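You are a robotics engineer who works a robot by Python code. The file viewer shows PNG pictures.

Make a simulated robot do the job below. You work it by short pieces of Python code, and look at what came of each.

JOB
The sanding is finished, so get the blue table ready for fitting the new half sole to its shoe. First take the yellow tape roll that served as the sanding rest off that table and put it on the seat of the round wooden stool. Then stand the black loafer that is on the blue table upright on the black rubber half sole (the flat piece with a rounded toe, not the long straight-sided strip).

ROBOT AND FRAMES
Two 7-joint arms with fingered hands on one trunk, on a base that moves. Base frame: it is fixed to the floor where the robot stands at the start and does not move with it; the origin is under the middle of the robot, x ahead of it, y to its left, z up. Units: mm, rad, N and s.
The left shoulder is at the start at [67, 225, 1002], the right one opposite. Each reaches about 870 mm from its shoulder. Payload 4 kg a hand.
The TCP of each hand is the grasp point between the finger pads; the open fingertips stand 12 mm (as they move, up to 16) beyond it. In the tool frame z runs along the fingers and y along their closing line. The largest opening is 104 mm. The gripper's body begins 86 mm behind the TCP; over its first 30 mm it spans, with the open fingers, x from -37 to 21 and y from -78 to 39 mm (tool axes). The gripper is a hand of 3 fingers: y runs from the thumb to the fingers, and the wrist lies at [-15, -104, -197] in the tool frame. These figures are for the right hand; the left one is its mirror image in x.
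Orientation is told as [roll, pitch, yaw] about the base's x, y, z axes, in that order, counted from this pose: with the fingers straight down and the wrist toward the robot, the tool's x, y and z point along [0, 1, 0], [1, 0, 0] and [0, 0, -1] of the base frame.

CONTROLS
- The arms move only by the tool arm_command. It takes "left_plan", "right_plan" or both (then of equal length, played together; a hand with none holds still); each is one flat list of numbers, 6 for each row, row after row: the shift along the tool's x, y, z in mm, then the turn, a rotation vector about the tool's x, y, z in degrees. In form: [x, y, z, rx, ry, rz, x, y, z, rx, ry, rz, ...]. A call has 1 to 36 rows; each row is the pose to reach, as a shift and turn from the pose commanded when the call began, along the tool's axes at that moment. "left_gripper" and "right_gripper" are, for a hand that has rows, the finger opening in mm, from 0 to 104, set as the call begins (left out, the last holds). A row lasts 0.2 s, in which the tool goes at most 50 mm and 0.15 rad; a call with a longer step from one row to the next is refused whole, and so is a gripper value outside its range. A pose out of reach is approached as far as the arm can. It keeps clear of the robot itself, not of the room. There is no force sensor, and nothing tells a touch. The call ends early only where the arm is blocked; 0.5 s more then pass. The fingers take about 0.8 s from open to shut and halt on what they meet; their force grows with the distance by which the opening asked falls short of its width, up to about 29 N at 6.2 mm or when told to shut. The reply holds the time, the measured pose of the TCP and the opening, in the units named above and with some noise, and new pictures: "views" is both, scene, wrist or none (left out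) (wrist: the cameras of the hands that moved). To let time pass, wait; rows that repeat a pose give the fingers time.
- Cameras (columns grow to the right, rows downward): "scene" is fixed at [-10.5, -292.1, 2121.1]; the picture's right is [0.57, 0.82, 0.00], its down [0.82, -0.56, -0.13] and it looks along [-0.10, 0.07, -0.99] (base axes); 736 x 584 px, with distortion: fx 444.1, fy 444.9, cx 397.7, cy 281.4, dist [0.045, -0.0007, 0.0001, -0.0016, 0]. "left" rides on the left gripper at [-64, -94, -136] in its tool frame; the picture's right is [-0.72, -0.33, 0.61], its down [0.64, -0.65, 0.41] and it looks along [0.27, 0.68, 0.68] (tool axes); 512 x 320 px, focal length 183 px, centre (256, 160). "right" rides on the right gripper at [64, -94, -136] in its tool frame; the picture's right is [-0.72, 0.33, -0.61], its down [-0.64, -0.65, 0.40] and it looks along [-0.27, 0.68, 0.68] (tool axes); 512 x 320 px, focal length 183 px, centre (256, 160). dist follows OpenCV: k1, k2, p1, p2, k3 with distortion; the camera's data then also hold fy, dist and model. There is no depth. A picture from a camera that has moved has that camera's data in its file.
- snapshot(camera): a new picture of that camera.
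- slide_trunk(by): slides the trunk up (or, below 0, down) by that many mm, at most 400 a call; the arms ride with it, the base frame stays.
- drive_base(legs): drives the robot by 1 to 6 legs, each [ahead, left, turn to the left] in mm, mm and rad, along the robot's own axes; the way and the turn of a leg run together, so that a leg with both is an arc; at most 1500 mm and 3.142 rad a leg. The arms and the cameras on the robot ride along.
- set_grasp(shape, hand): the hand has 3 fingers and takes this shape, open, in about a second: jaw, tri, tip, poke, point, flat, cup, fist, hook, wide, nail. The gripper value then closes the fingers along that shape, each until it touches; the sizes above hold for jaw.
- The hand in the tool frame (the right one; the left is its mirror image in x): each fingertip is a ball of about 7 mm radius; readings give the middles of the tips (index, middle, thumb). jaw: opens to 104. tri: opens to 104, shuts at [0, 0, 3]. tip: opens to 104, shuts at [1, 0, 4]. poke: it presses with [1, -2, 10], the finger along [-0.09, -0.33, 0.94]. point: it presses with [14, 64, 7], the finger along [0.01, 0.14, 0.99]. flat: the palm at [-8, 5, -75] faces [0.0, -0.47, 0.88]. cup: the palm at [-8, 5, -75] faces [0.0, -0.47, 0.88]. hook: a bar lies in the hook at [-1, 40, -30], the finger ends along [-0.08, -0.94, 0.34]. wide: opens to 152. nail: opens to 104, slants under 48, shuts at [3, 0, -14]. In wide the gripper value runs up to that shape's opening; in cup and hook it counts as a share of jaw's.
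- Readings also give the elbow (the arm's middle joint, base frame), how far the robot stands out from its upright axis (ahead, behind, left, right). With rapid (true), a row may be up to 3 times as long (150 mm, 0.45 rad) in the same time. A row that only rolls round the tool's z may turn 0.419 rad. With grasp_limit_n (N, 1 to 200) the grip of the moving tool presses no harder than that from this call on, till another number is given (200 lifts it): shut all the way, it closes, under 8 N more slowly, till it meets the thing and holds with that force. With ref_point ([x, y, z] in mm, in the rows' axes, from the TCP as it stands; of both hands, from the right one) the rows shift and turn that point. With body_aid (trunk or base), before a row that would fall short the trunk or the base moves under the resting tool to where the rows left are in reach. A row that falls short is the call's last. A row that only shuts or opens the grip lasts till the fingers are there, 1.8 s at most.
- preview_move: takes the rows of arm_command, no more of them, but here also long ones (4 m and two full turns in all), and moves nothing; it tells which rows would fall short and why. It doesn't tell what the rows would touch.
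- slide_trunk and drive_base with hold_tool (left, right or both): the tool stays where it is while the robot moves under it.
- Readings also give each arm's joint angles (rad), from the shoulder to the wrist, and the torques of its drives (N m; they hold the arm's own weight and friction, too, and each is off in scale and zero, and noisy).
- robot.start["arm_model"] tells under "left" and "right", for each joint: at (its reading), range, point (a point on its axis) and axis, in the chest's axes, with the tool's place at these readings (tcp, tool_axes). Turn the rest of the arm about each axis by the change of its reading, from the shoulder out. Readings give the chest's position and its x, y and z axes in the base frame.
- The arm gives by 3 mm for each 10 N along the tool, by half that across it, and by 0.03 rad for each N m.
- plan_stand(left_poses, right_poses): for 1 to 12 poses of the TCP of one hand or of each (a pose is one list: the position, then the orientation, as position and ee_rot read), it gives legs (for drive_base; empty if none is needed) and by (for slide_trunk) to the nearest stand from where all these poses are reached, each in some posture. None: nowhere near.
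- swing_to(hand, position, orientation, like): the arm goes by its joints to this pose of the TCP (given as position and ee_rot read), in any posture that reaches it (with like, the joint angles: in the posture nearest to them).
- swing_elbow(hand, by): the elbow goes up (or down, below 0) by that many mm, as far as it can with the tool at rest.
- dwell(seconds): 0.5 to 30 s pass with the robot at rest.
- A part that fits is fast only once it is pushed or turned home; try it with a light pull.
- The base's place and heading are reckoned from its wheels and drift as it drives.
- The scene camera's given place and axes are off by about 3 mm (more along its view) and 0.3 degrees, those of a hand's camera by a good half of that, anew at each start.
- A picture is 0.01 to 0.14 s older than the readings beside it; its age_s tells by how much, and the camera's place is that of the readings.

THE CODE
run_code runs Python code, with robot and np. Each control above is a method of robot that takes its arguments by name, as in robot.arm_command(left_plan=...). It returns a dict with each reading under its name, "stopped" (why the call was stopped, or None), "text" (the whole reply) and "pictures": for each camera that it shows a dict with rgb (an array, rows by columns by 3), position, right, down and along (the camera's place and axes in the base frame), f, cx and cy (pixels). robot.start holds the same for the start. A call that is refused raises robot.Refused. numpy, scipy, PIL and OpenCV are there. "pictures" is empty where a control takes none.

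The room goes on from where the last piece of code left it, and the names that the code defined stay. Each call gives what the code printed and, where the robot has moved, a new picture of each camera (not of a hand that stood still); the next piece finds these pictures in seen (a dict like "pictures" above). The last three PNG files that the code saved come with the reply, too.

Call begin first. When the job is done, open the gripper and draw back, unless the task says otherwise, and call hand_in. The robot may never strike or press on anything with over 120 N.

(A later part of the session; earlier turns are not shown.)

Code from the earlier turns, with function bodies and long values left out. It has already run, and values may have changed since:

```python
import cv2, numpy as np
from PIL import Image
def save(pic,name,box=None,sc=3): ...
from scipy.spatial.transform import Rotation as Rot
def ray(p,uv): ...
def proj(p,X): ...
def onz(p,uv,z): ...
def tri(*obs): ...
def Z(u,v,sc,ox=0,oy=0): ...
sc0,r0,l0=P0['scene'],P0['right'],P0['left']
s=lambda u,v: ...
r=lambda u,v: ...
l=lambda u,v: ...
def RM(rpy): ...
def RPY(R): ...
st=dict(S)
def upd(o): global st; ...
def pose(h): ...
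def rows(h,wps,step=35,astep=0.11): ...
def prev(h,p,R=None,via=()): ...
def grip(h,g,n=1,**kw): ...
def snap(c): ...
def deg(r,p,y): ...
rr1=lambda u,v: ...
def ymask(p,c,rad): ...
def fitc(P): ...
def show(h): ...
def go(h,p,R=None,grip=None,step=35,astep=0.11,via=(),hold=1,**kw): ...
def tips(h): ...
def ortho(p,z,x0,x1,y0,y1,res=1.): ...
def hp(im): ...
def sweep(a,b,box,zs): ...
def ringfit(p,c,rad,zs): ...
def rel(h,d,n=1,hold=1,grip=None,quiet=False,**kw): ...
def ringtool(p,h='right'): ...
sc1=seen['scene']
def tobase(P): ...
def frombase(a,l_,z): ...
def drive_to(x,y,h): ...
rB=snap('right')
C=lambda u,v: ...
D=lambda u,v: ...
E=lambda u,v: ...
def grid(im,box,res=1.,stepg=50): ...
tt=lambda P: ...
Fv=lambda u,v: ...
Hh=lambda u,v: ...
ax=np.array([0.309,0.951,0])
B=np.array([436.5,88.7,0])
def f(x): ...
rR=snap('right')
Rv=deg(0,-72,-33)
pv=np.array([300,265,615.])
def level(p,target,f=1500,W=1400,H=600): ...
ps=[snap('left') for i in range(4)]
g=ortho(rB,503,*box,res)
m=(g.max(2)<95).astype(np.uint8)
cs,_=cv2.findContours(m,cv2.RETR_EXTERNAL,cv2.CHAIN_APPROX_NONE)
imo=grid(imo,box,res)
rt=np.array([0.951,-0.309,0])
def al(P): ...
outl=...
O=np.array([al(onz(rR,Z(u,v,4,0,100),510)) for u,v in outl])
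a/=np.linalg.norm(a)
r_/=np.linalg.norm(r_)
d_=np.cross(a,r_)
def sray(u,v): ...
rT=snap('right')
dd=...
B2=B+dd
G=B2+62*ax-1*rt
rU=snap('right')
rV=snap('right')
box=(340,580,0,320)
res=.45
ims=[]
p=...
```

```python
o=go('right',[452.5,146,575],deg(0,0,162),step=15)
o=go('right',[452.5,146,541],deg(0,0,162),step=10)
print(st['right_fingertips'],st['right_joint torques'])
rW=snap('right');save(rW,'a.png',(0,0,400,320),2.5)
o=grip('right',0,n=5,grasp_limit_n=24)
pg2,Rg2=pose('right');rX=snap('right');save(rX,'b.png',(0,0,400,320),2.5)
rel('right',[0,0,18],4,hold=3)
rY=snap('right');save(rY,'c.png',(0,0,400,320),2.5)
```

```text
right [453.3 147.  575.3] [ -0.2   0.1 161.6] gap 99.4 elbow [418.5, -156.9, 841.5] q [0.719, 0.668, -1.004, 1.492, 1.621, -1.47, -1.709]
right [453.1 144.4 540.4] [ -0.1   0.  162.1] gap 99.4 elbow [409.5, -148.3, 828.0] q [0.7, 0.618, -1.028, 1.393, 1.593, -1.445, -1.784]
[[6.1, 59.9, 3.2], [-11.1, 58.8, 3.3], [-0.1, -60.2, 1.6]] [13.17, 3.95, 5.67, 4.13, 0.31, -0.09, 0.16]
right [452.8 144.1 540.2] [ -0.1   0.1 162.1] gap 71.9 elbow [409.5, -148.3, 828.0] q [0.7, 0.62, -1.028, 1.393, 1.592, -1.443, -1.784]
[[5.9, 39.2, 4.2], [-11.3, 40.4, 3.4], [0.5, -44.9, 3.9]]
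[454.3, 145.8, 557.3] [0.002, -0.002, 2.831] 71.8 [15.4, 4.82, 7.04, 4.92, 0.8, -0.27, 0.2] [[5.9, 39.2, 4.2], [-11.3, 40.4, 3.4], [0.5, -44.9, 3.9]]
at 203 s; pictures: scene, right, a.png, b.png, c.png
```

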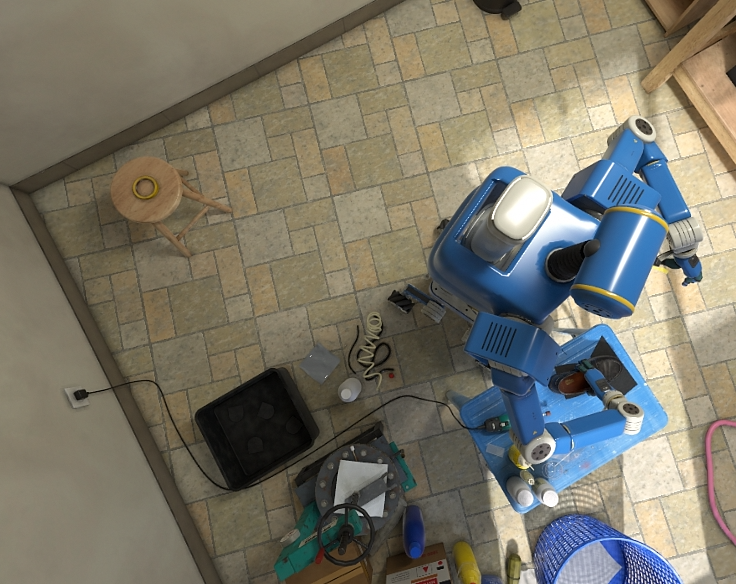

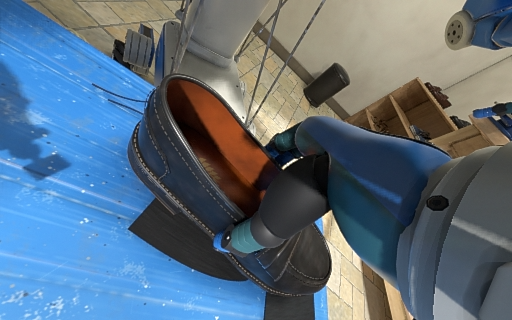

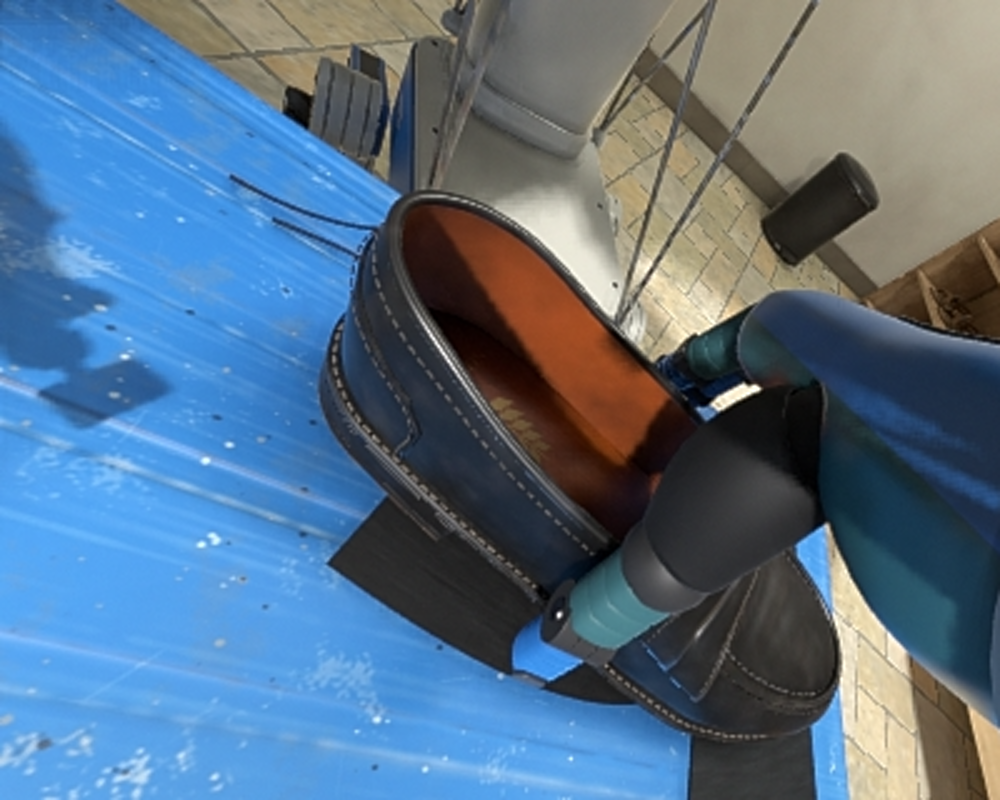

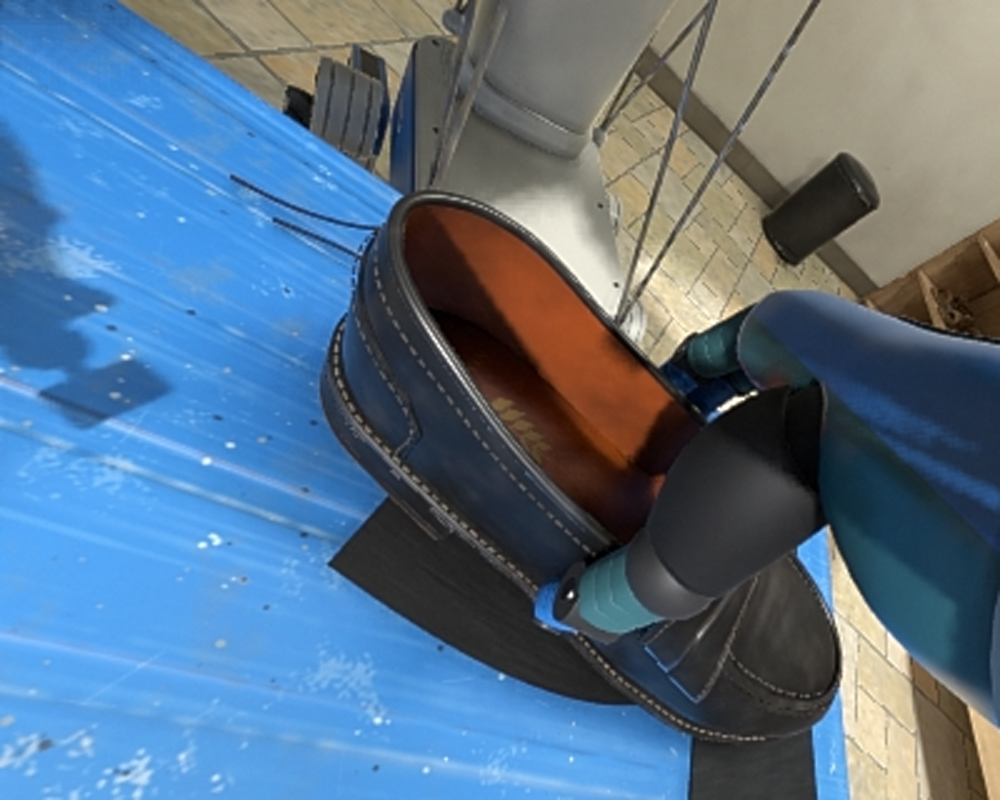

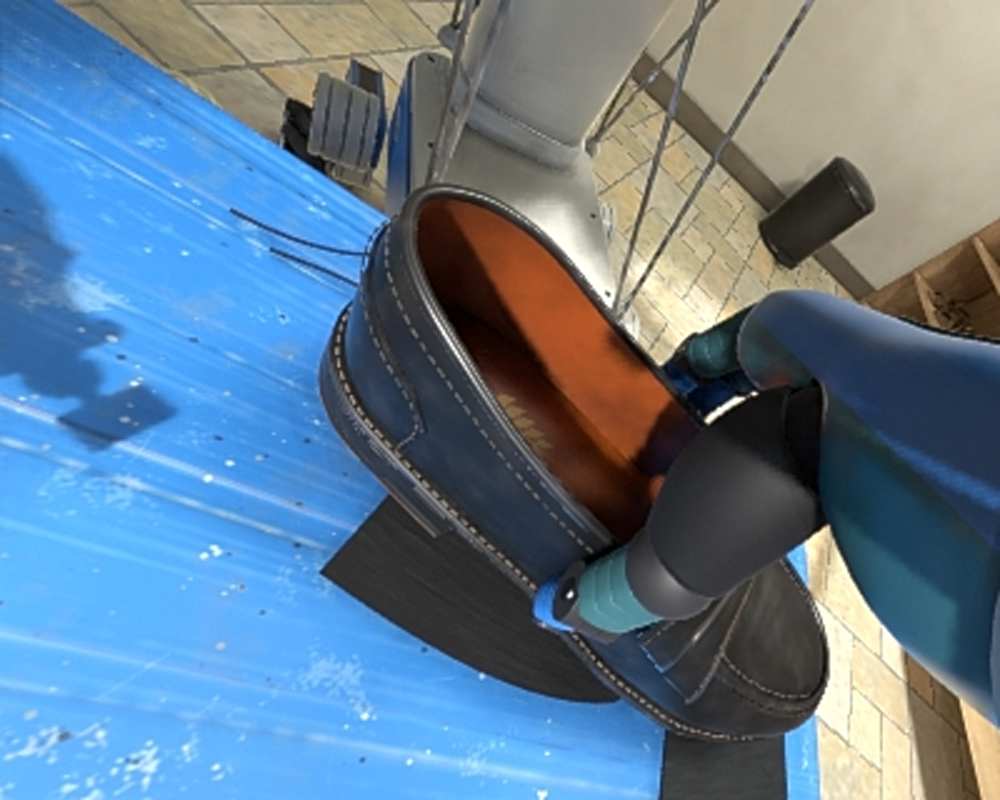

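```python
N=np.array([453,144.5,0])-35*ax+5*rt
Rp=deg(0,0,162)@Rot.from_rotvec([0,np.radians(-3),0]).as_matrix()
o=go('right',N+[0,0,562],Rp,via=[([453,144.5,563],Rp)],step=8,astep=0.03)
o=go('right',N+[0,0,548],Rp,step=5)
rZ0=snap('right');save(rZ0,'a.png',(0,0,400,320),2.5)
z=st['right_position'][2]
rel('right',[0,0,(538.5-z)],5,hold=2)
rZ=snap('right');save(rZ,'b.png',(0,0,400,320),2.5)
```

```text
right [445.  109.2 563.1] [ -3.    0.2 162.3] gap 72.2 elbow [403.5, -198.1, 836.6] q [0.625, 0.764, -0.974, 1.592, 1.609, -1.431, -1.775]
right [447.2 110.2 547.6] [ -2.9  -0.3 161.7] gap 72.2 elbow [400.1, -190.9, 831.7] q [0.618, 0.737, -0.981, 1.529, 1.606, -1.421, -1.812]
[446.5, 109.8, 539.4] [-0.053, -0.004, 2.82] 72.1 [12.18, 5.32, 5.81, 4.76, 0.63, -0.15, 0.25] [[5.9, 39.2, 4.2], [-11.3, 40.4, 3.4], [0.2, -45.9, 3.6]]
at 207 s; pictures: scene, right, a.png, b.png
```

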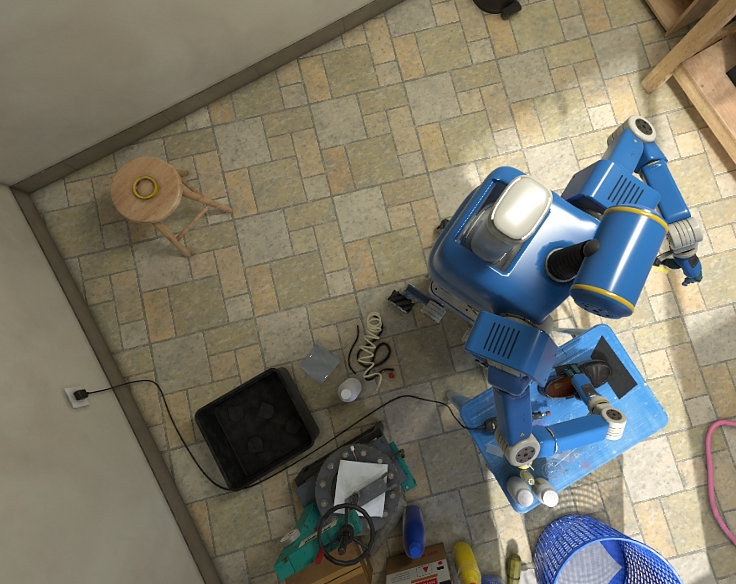

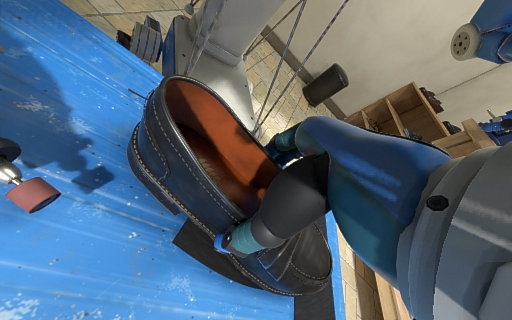

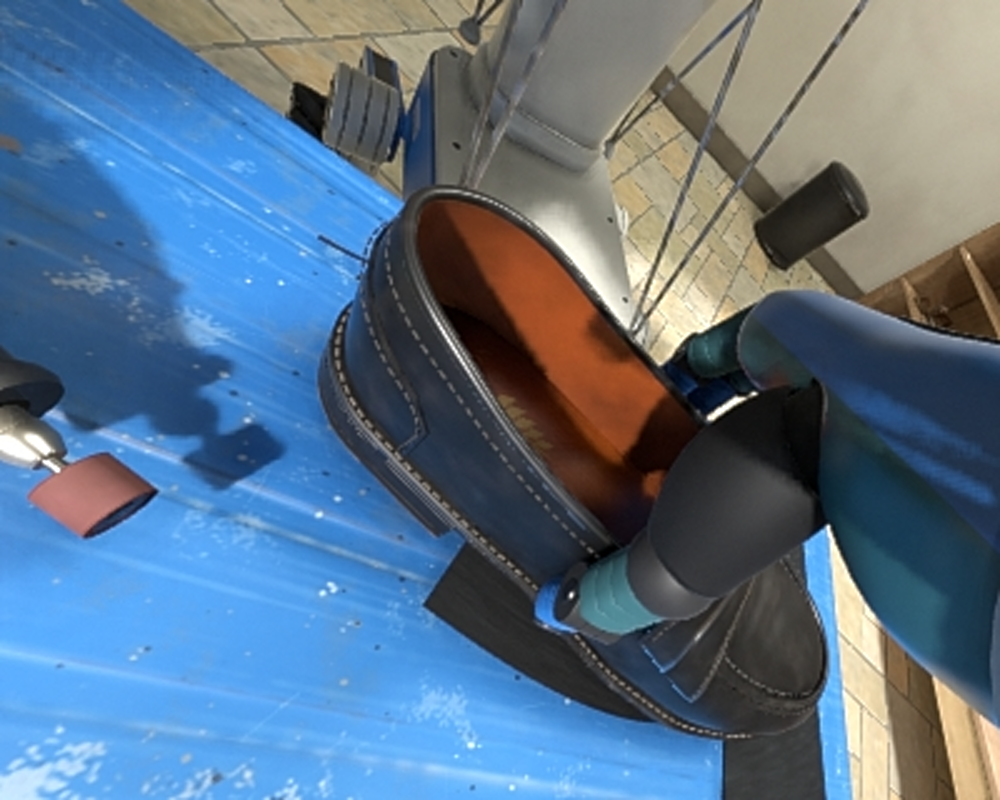

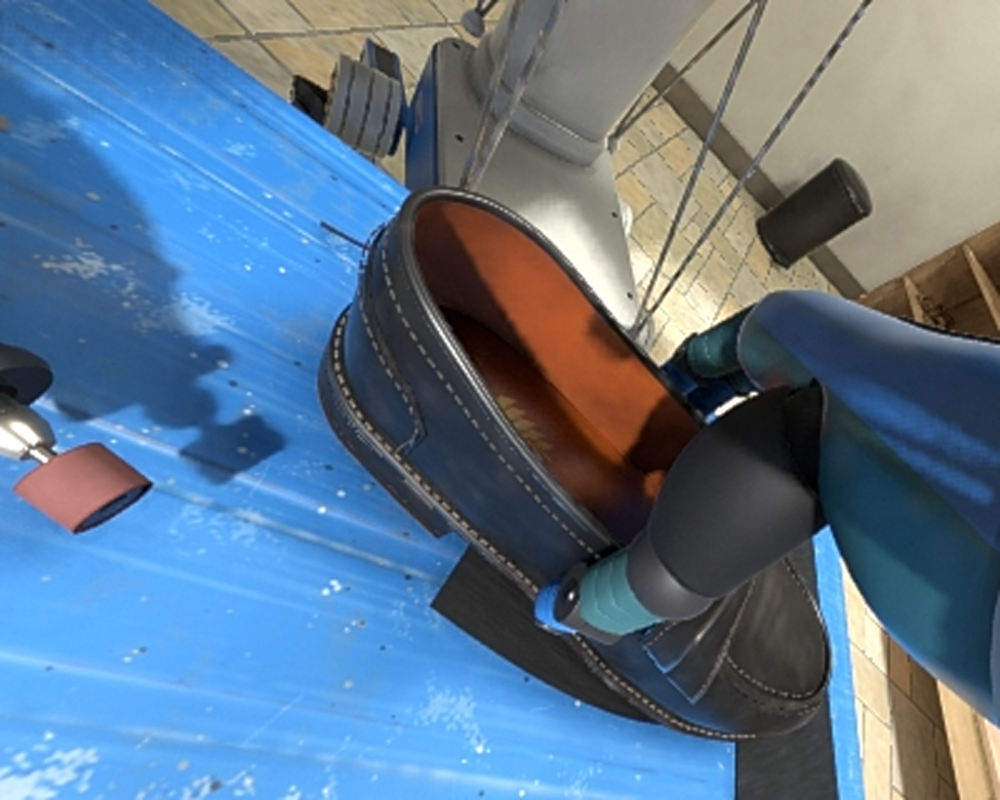

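```python
grip('right',104,n=5,grasp_limit_n=200)
ra=snap('right');save(ra,'a.png',(0,0,400,320),2.5)
rel('right',[0,0,60],6)
rel('right',[0,0,90],3)
o=go('right',[480,120,760],deg(0,0,90))
o=go('right',[490,60,790],deg(0,0,20))
rb=snap('right');save(rb,'b.png',(0,100,300,320),4)
box=(340,620,-30,340);res=.35
imo=ortho(rb,508,*box,res);imo=(255*(imo/255.)**0.6).astype(np.uint8)
g=ortho(rB,503,*box,res);m=(g.max(2)<95).astype(np.uint8)
cs,_=cv2.findContours(m,cv2.RETR_EXTERNAL,cv2.CHAIN_APPROX_NONE)
imo=grid(imo,box,res);cv2.drawContours(imo,[c for c in cs if len(c)>300],-1,(0,255,0),1)
Image.fromarray(imo).save('c.png')
```

```text
right [446.6 110.3 539.7] [ -3.   -0.3 161.7] gap 96.7 elbow [398.1, -188.9, 829.3] q [0.611, 0.724, -0.986, 1.504, 1.595, -1.408, -1.831]
[[5.7, 56.5, 2.4], [-10.8, 58.2, 3.6], [-0.4, -60.0, 1.7]]
[448.0, 109.5, 598.0] [-0.053, -0.006, 2.82] 96.7 [12.95, 5.18, 6.41, 3.72, 0.5, -0.18, 0.25] [[5.7, 56.5, 2.4], [-10.8, 58.2, 3.6], [-0.4, -60.0, 1.7]]
[446.6, 111.4, 689.7] [-0.053, -0.006, 2.82] 96.7 [13.16, 5.93, 6.63, 3.19, 0.48, -0.11, 0.2] [[5.7, 56.5, 2.4], [-10.8, 58.2, 3.6], [-0.4, -60.0, 1.7]]
right [479.5 118.9 758.9] [-0.2 -0.1 90.2] gap 96.7 elbow [389.6, -291.2, 926.1] q [0.609, 1.154, -0.663, 2.173, 1.449, -1.063, -0.262]
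right [490.8  59.8 791. ] [ 0.3 -0.2 19.8] gap 96.7 elbow [381.4, -304.8, 925.1] q [0.525, 1.182, -0.559, 2.512, 0.75, -1.566, 1.197]
at 222 s; pictures: scene, right, a.png, b.png, c.png
```

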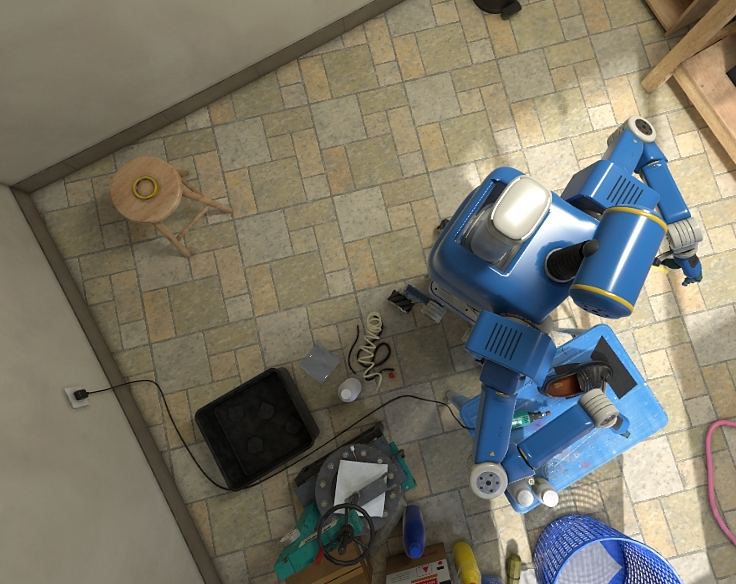

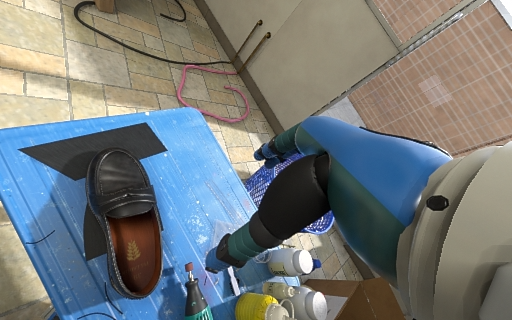

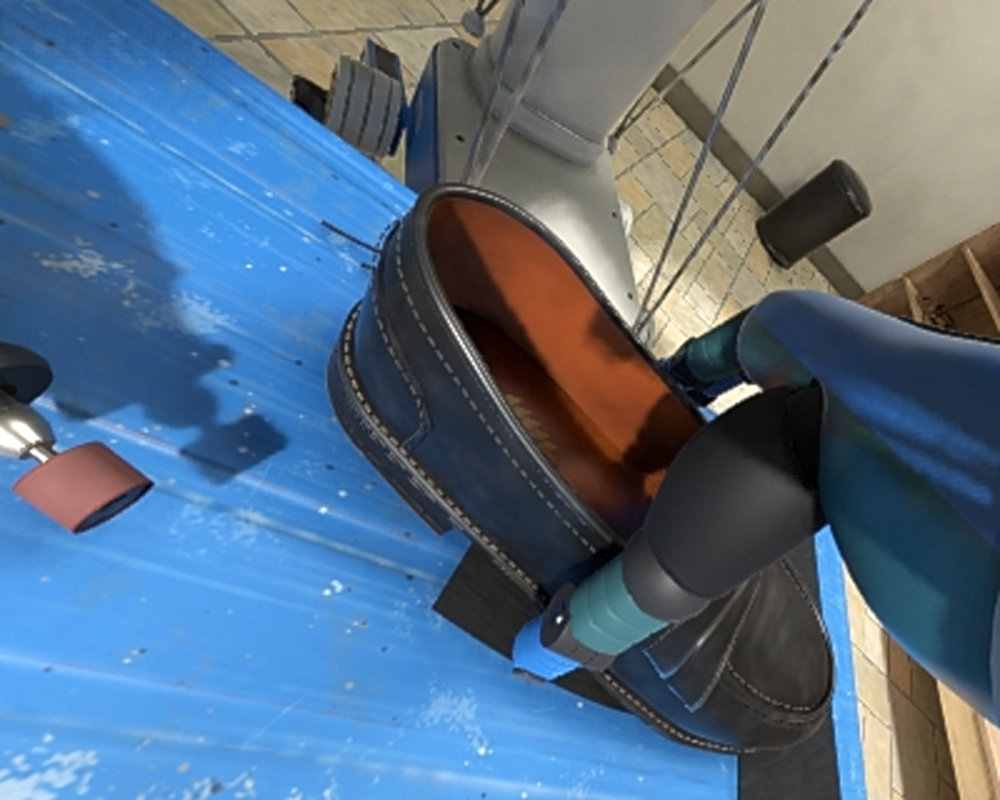

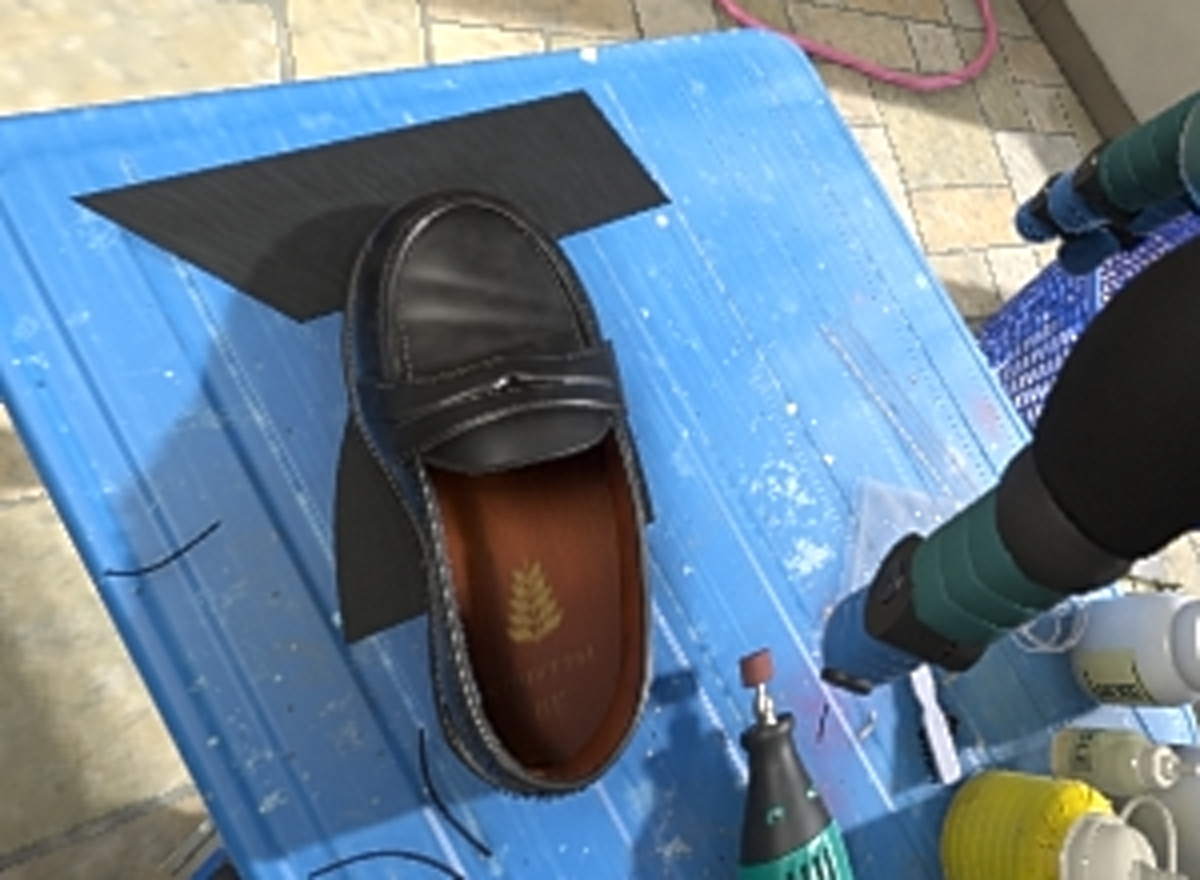

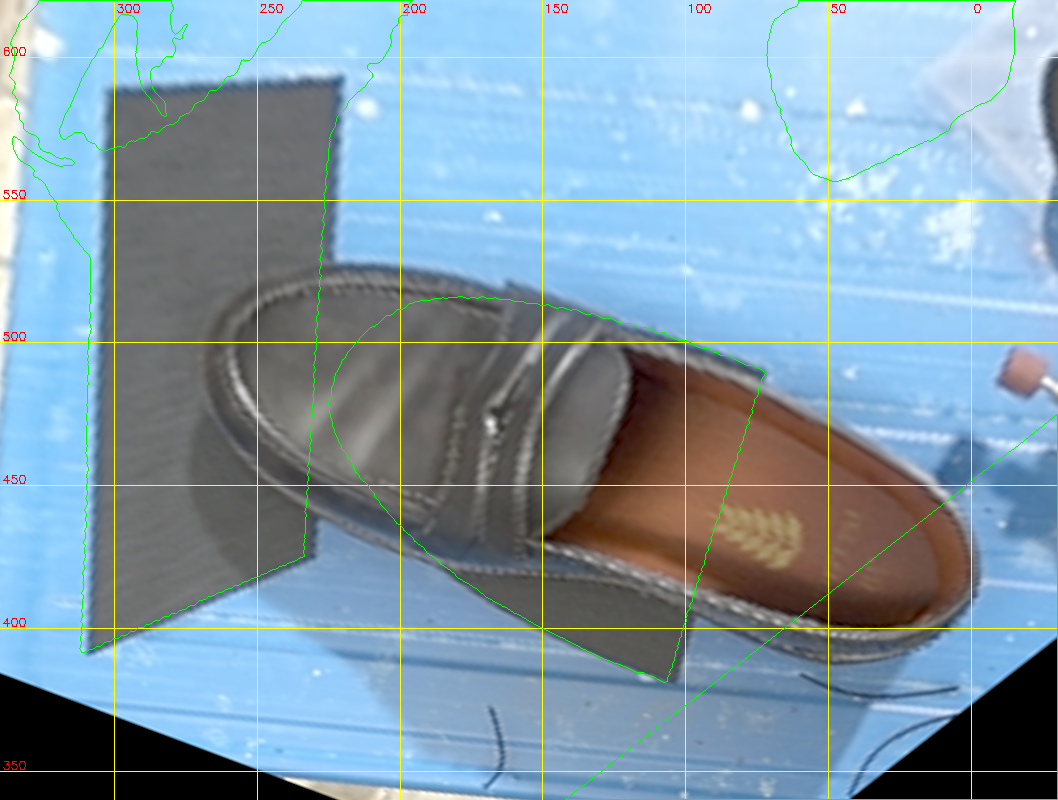

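```python
o=upd(robot.drive_base(legs=[[-250,0,0]]));print(st['robot x, y, heading'])
o=upd(robot.slide_trunk(by=-90))
o=go('left',pv+[0,15,0],Rv,via=[([200,330,670],deg(0,-35,-10))],step=25,astep=0.09)
ps=[snap('left') for i in range(4)]
im=np.mean([level(p,[450,135,520]) for p in ps],0)
Image.fromarray((255*(im/255)**0.6).astype(np.uint8)).save('a.png')
o=go('left',frombase(420,292,665),deg(0,0,20),via=[([200,330,670],deg(0,-35,-10))],step=25,astep=0.09)
o=upd(robot.slide_trunk(by=90))
o=upd(robot.drive_base(legs=[[-130,40,0]]));print(st['robot x, y, heading'])
upd(robot.dwell(seconds=2))
scE=snap('scene')
Image.fromarray(np.hstack([cv2.resize(p['rgb'][300:540,440:700],None,fx=3,fy=3,interpolation=cv2.INTER_CUBIC) for p in (sc1,scE)])).save('b.png')
Image.fromarray(np.clip(3*np.abs(scE['rgb'].astype(int)-sc0['rgb']),0,255).astype(np.uint8)).resize((1104,876)).save('c.png')
```

```text
[-228.1, 7.5, 0.339]
left [300.5 279.3 614.7] [  0.1 -71.8 -33.1] gap 103.4 elbow [-162.5, 469.8, 709.1] q [0.417, 0.735, -0.874, 1.4, 0.417, 0.754, 0.428]
left [ 71.3 424.1 663.1] [-0.3 -0.1 20.2] gap 103.4 elbow [-319.9, 508.8, 769.1] q [-0.066, 1.054, -0.026, 2.457, 0.709, -1.429, 0.754]
[-369.5, 1.4, 0.343]
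at 246 s; pictures: scene, right, left, a.png, b.png, c.png
```

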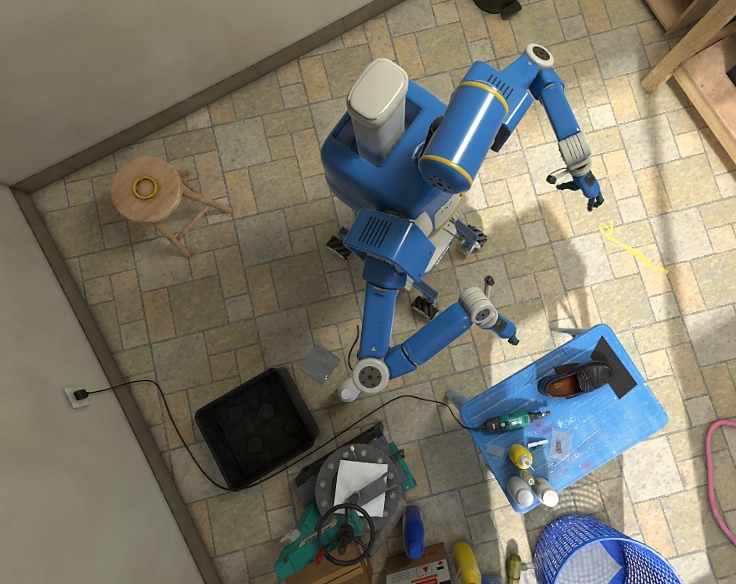

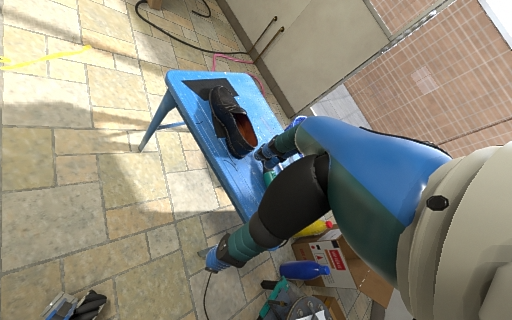

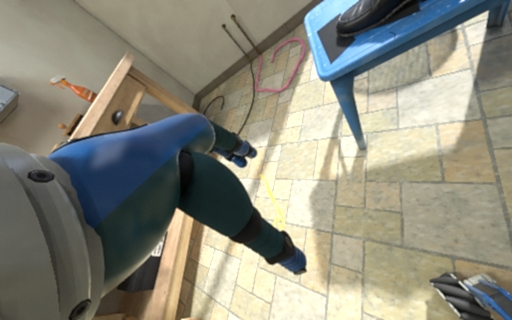

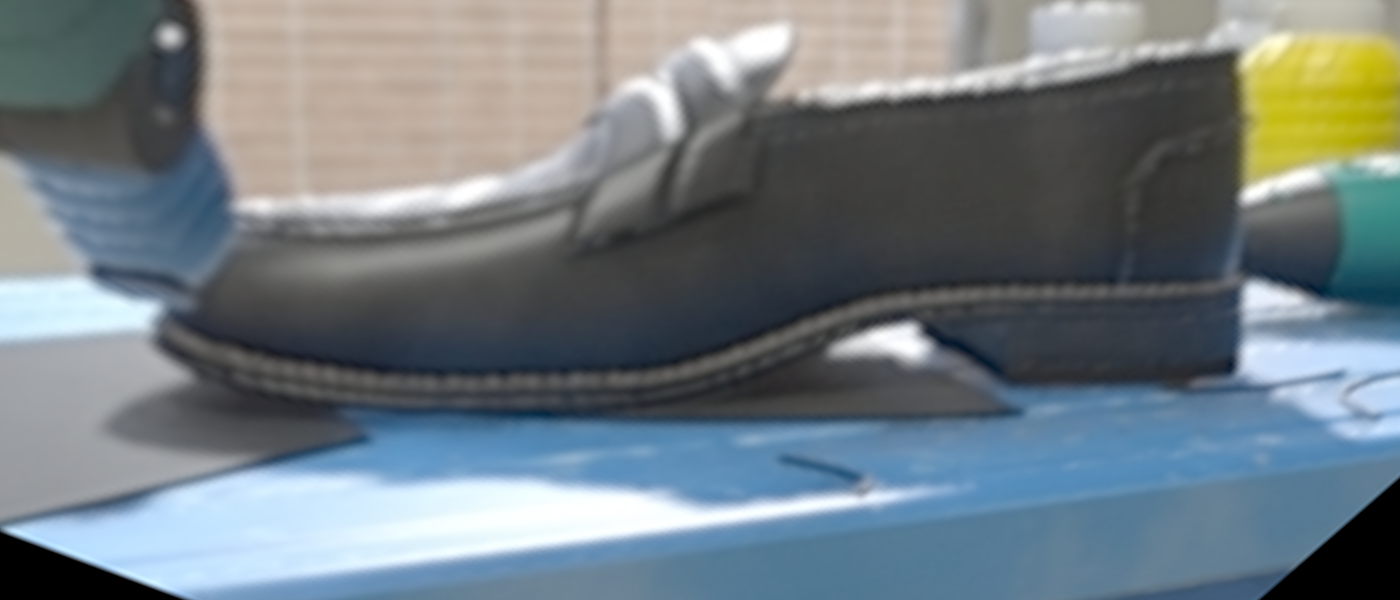

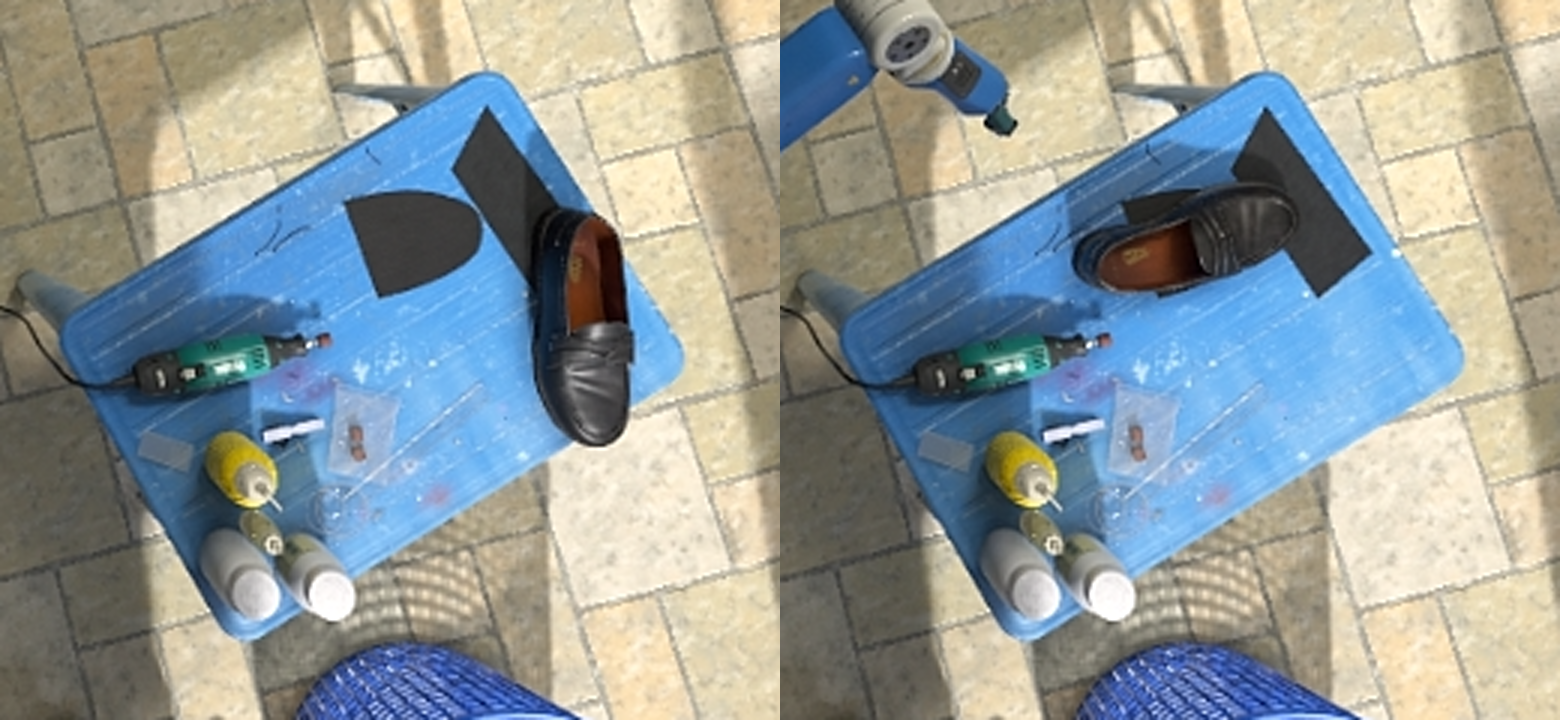

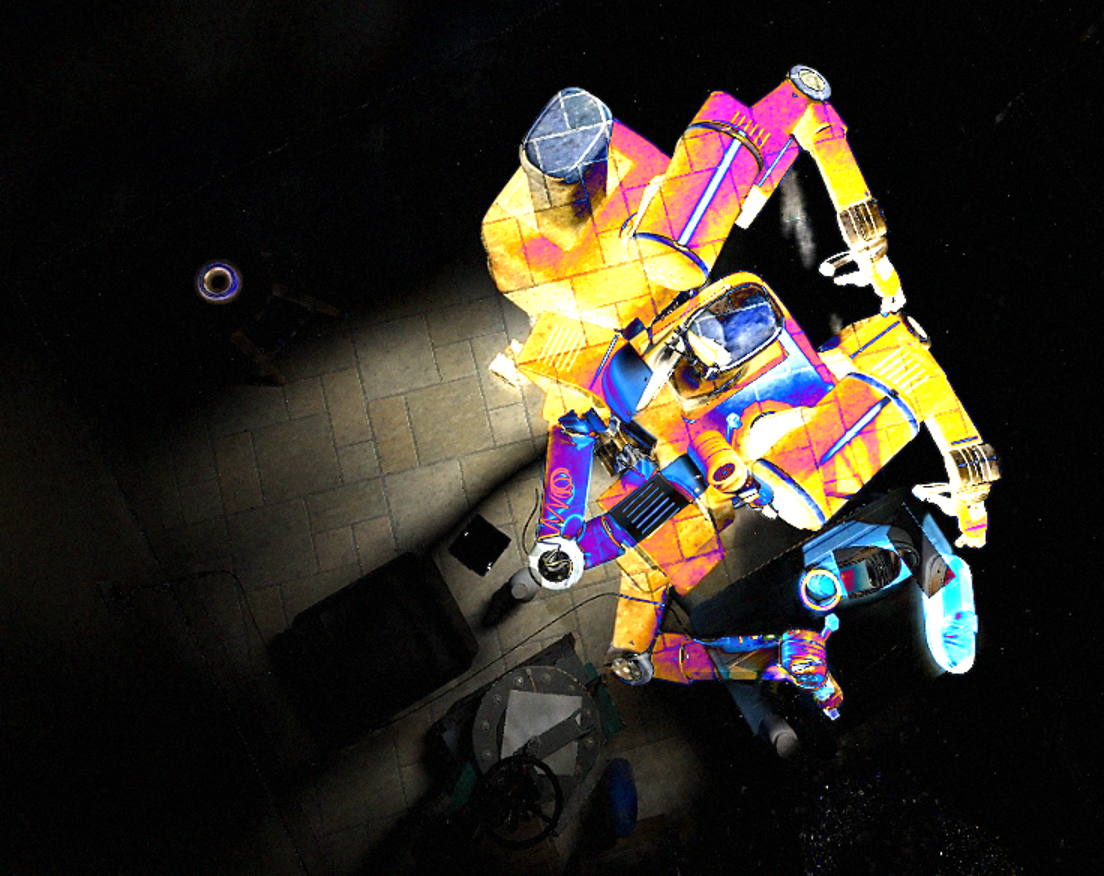

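Request:
hand_in()

```text
Handed in.
```

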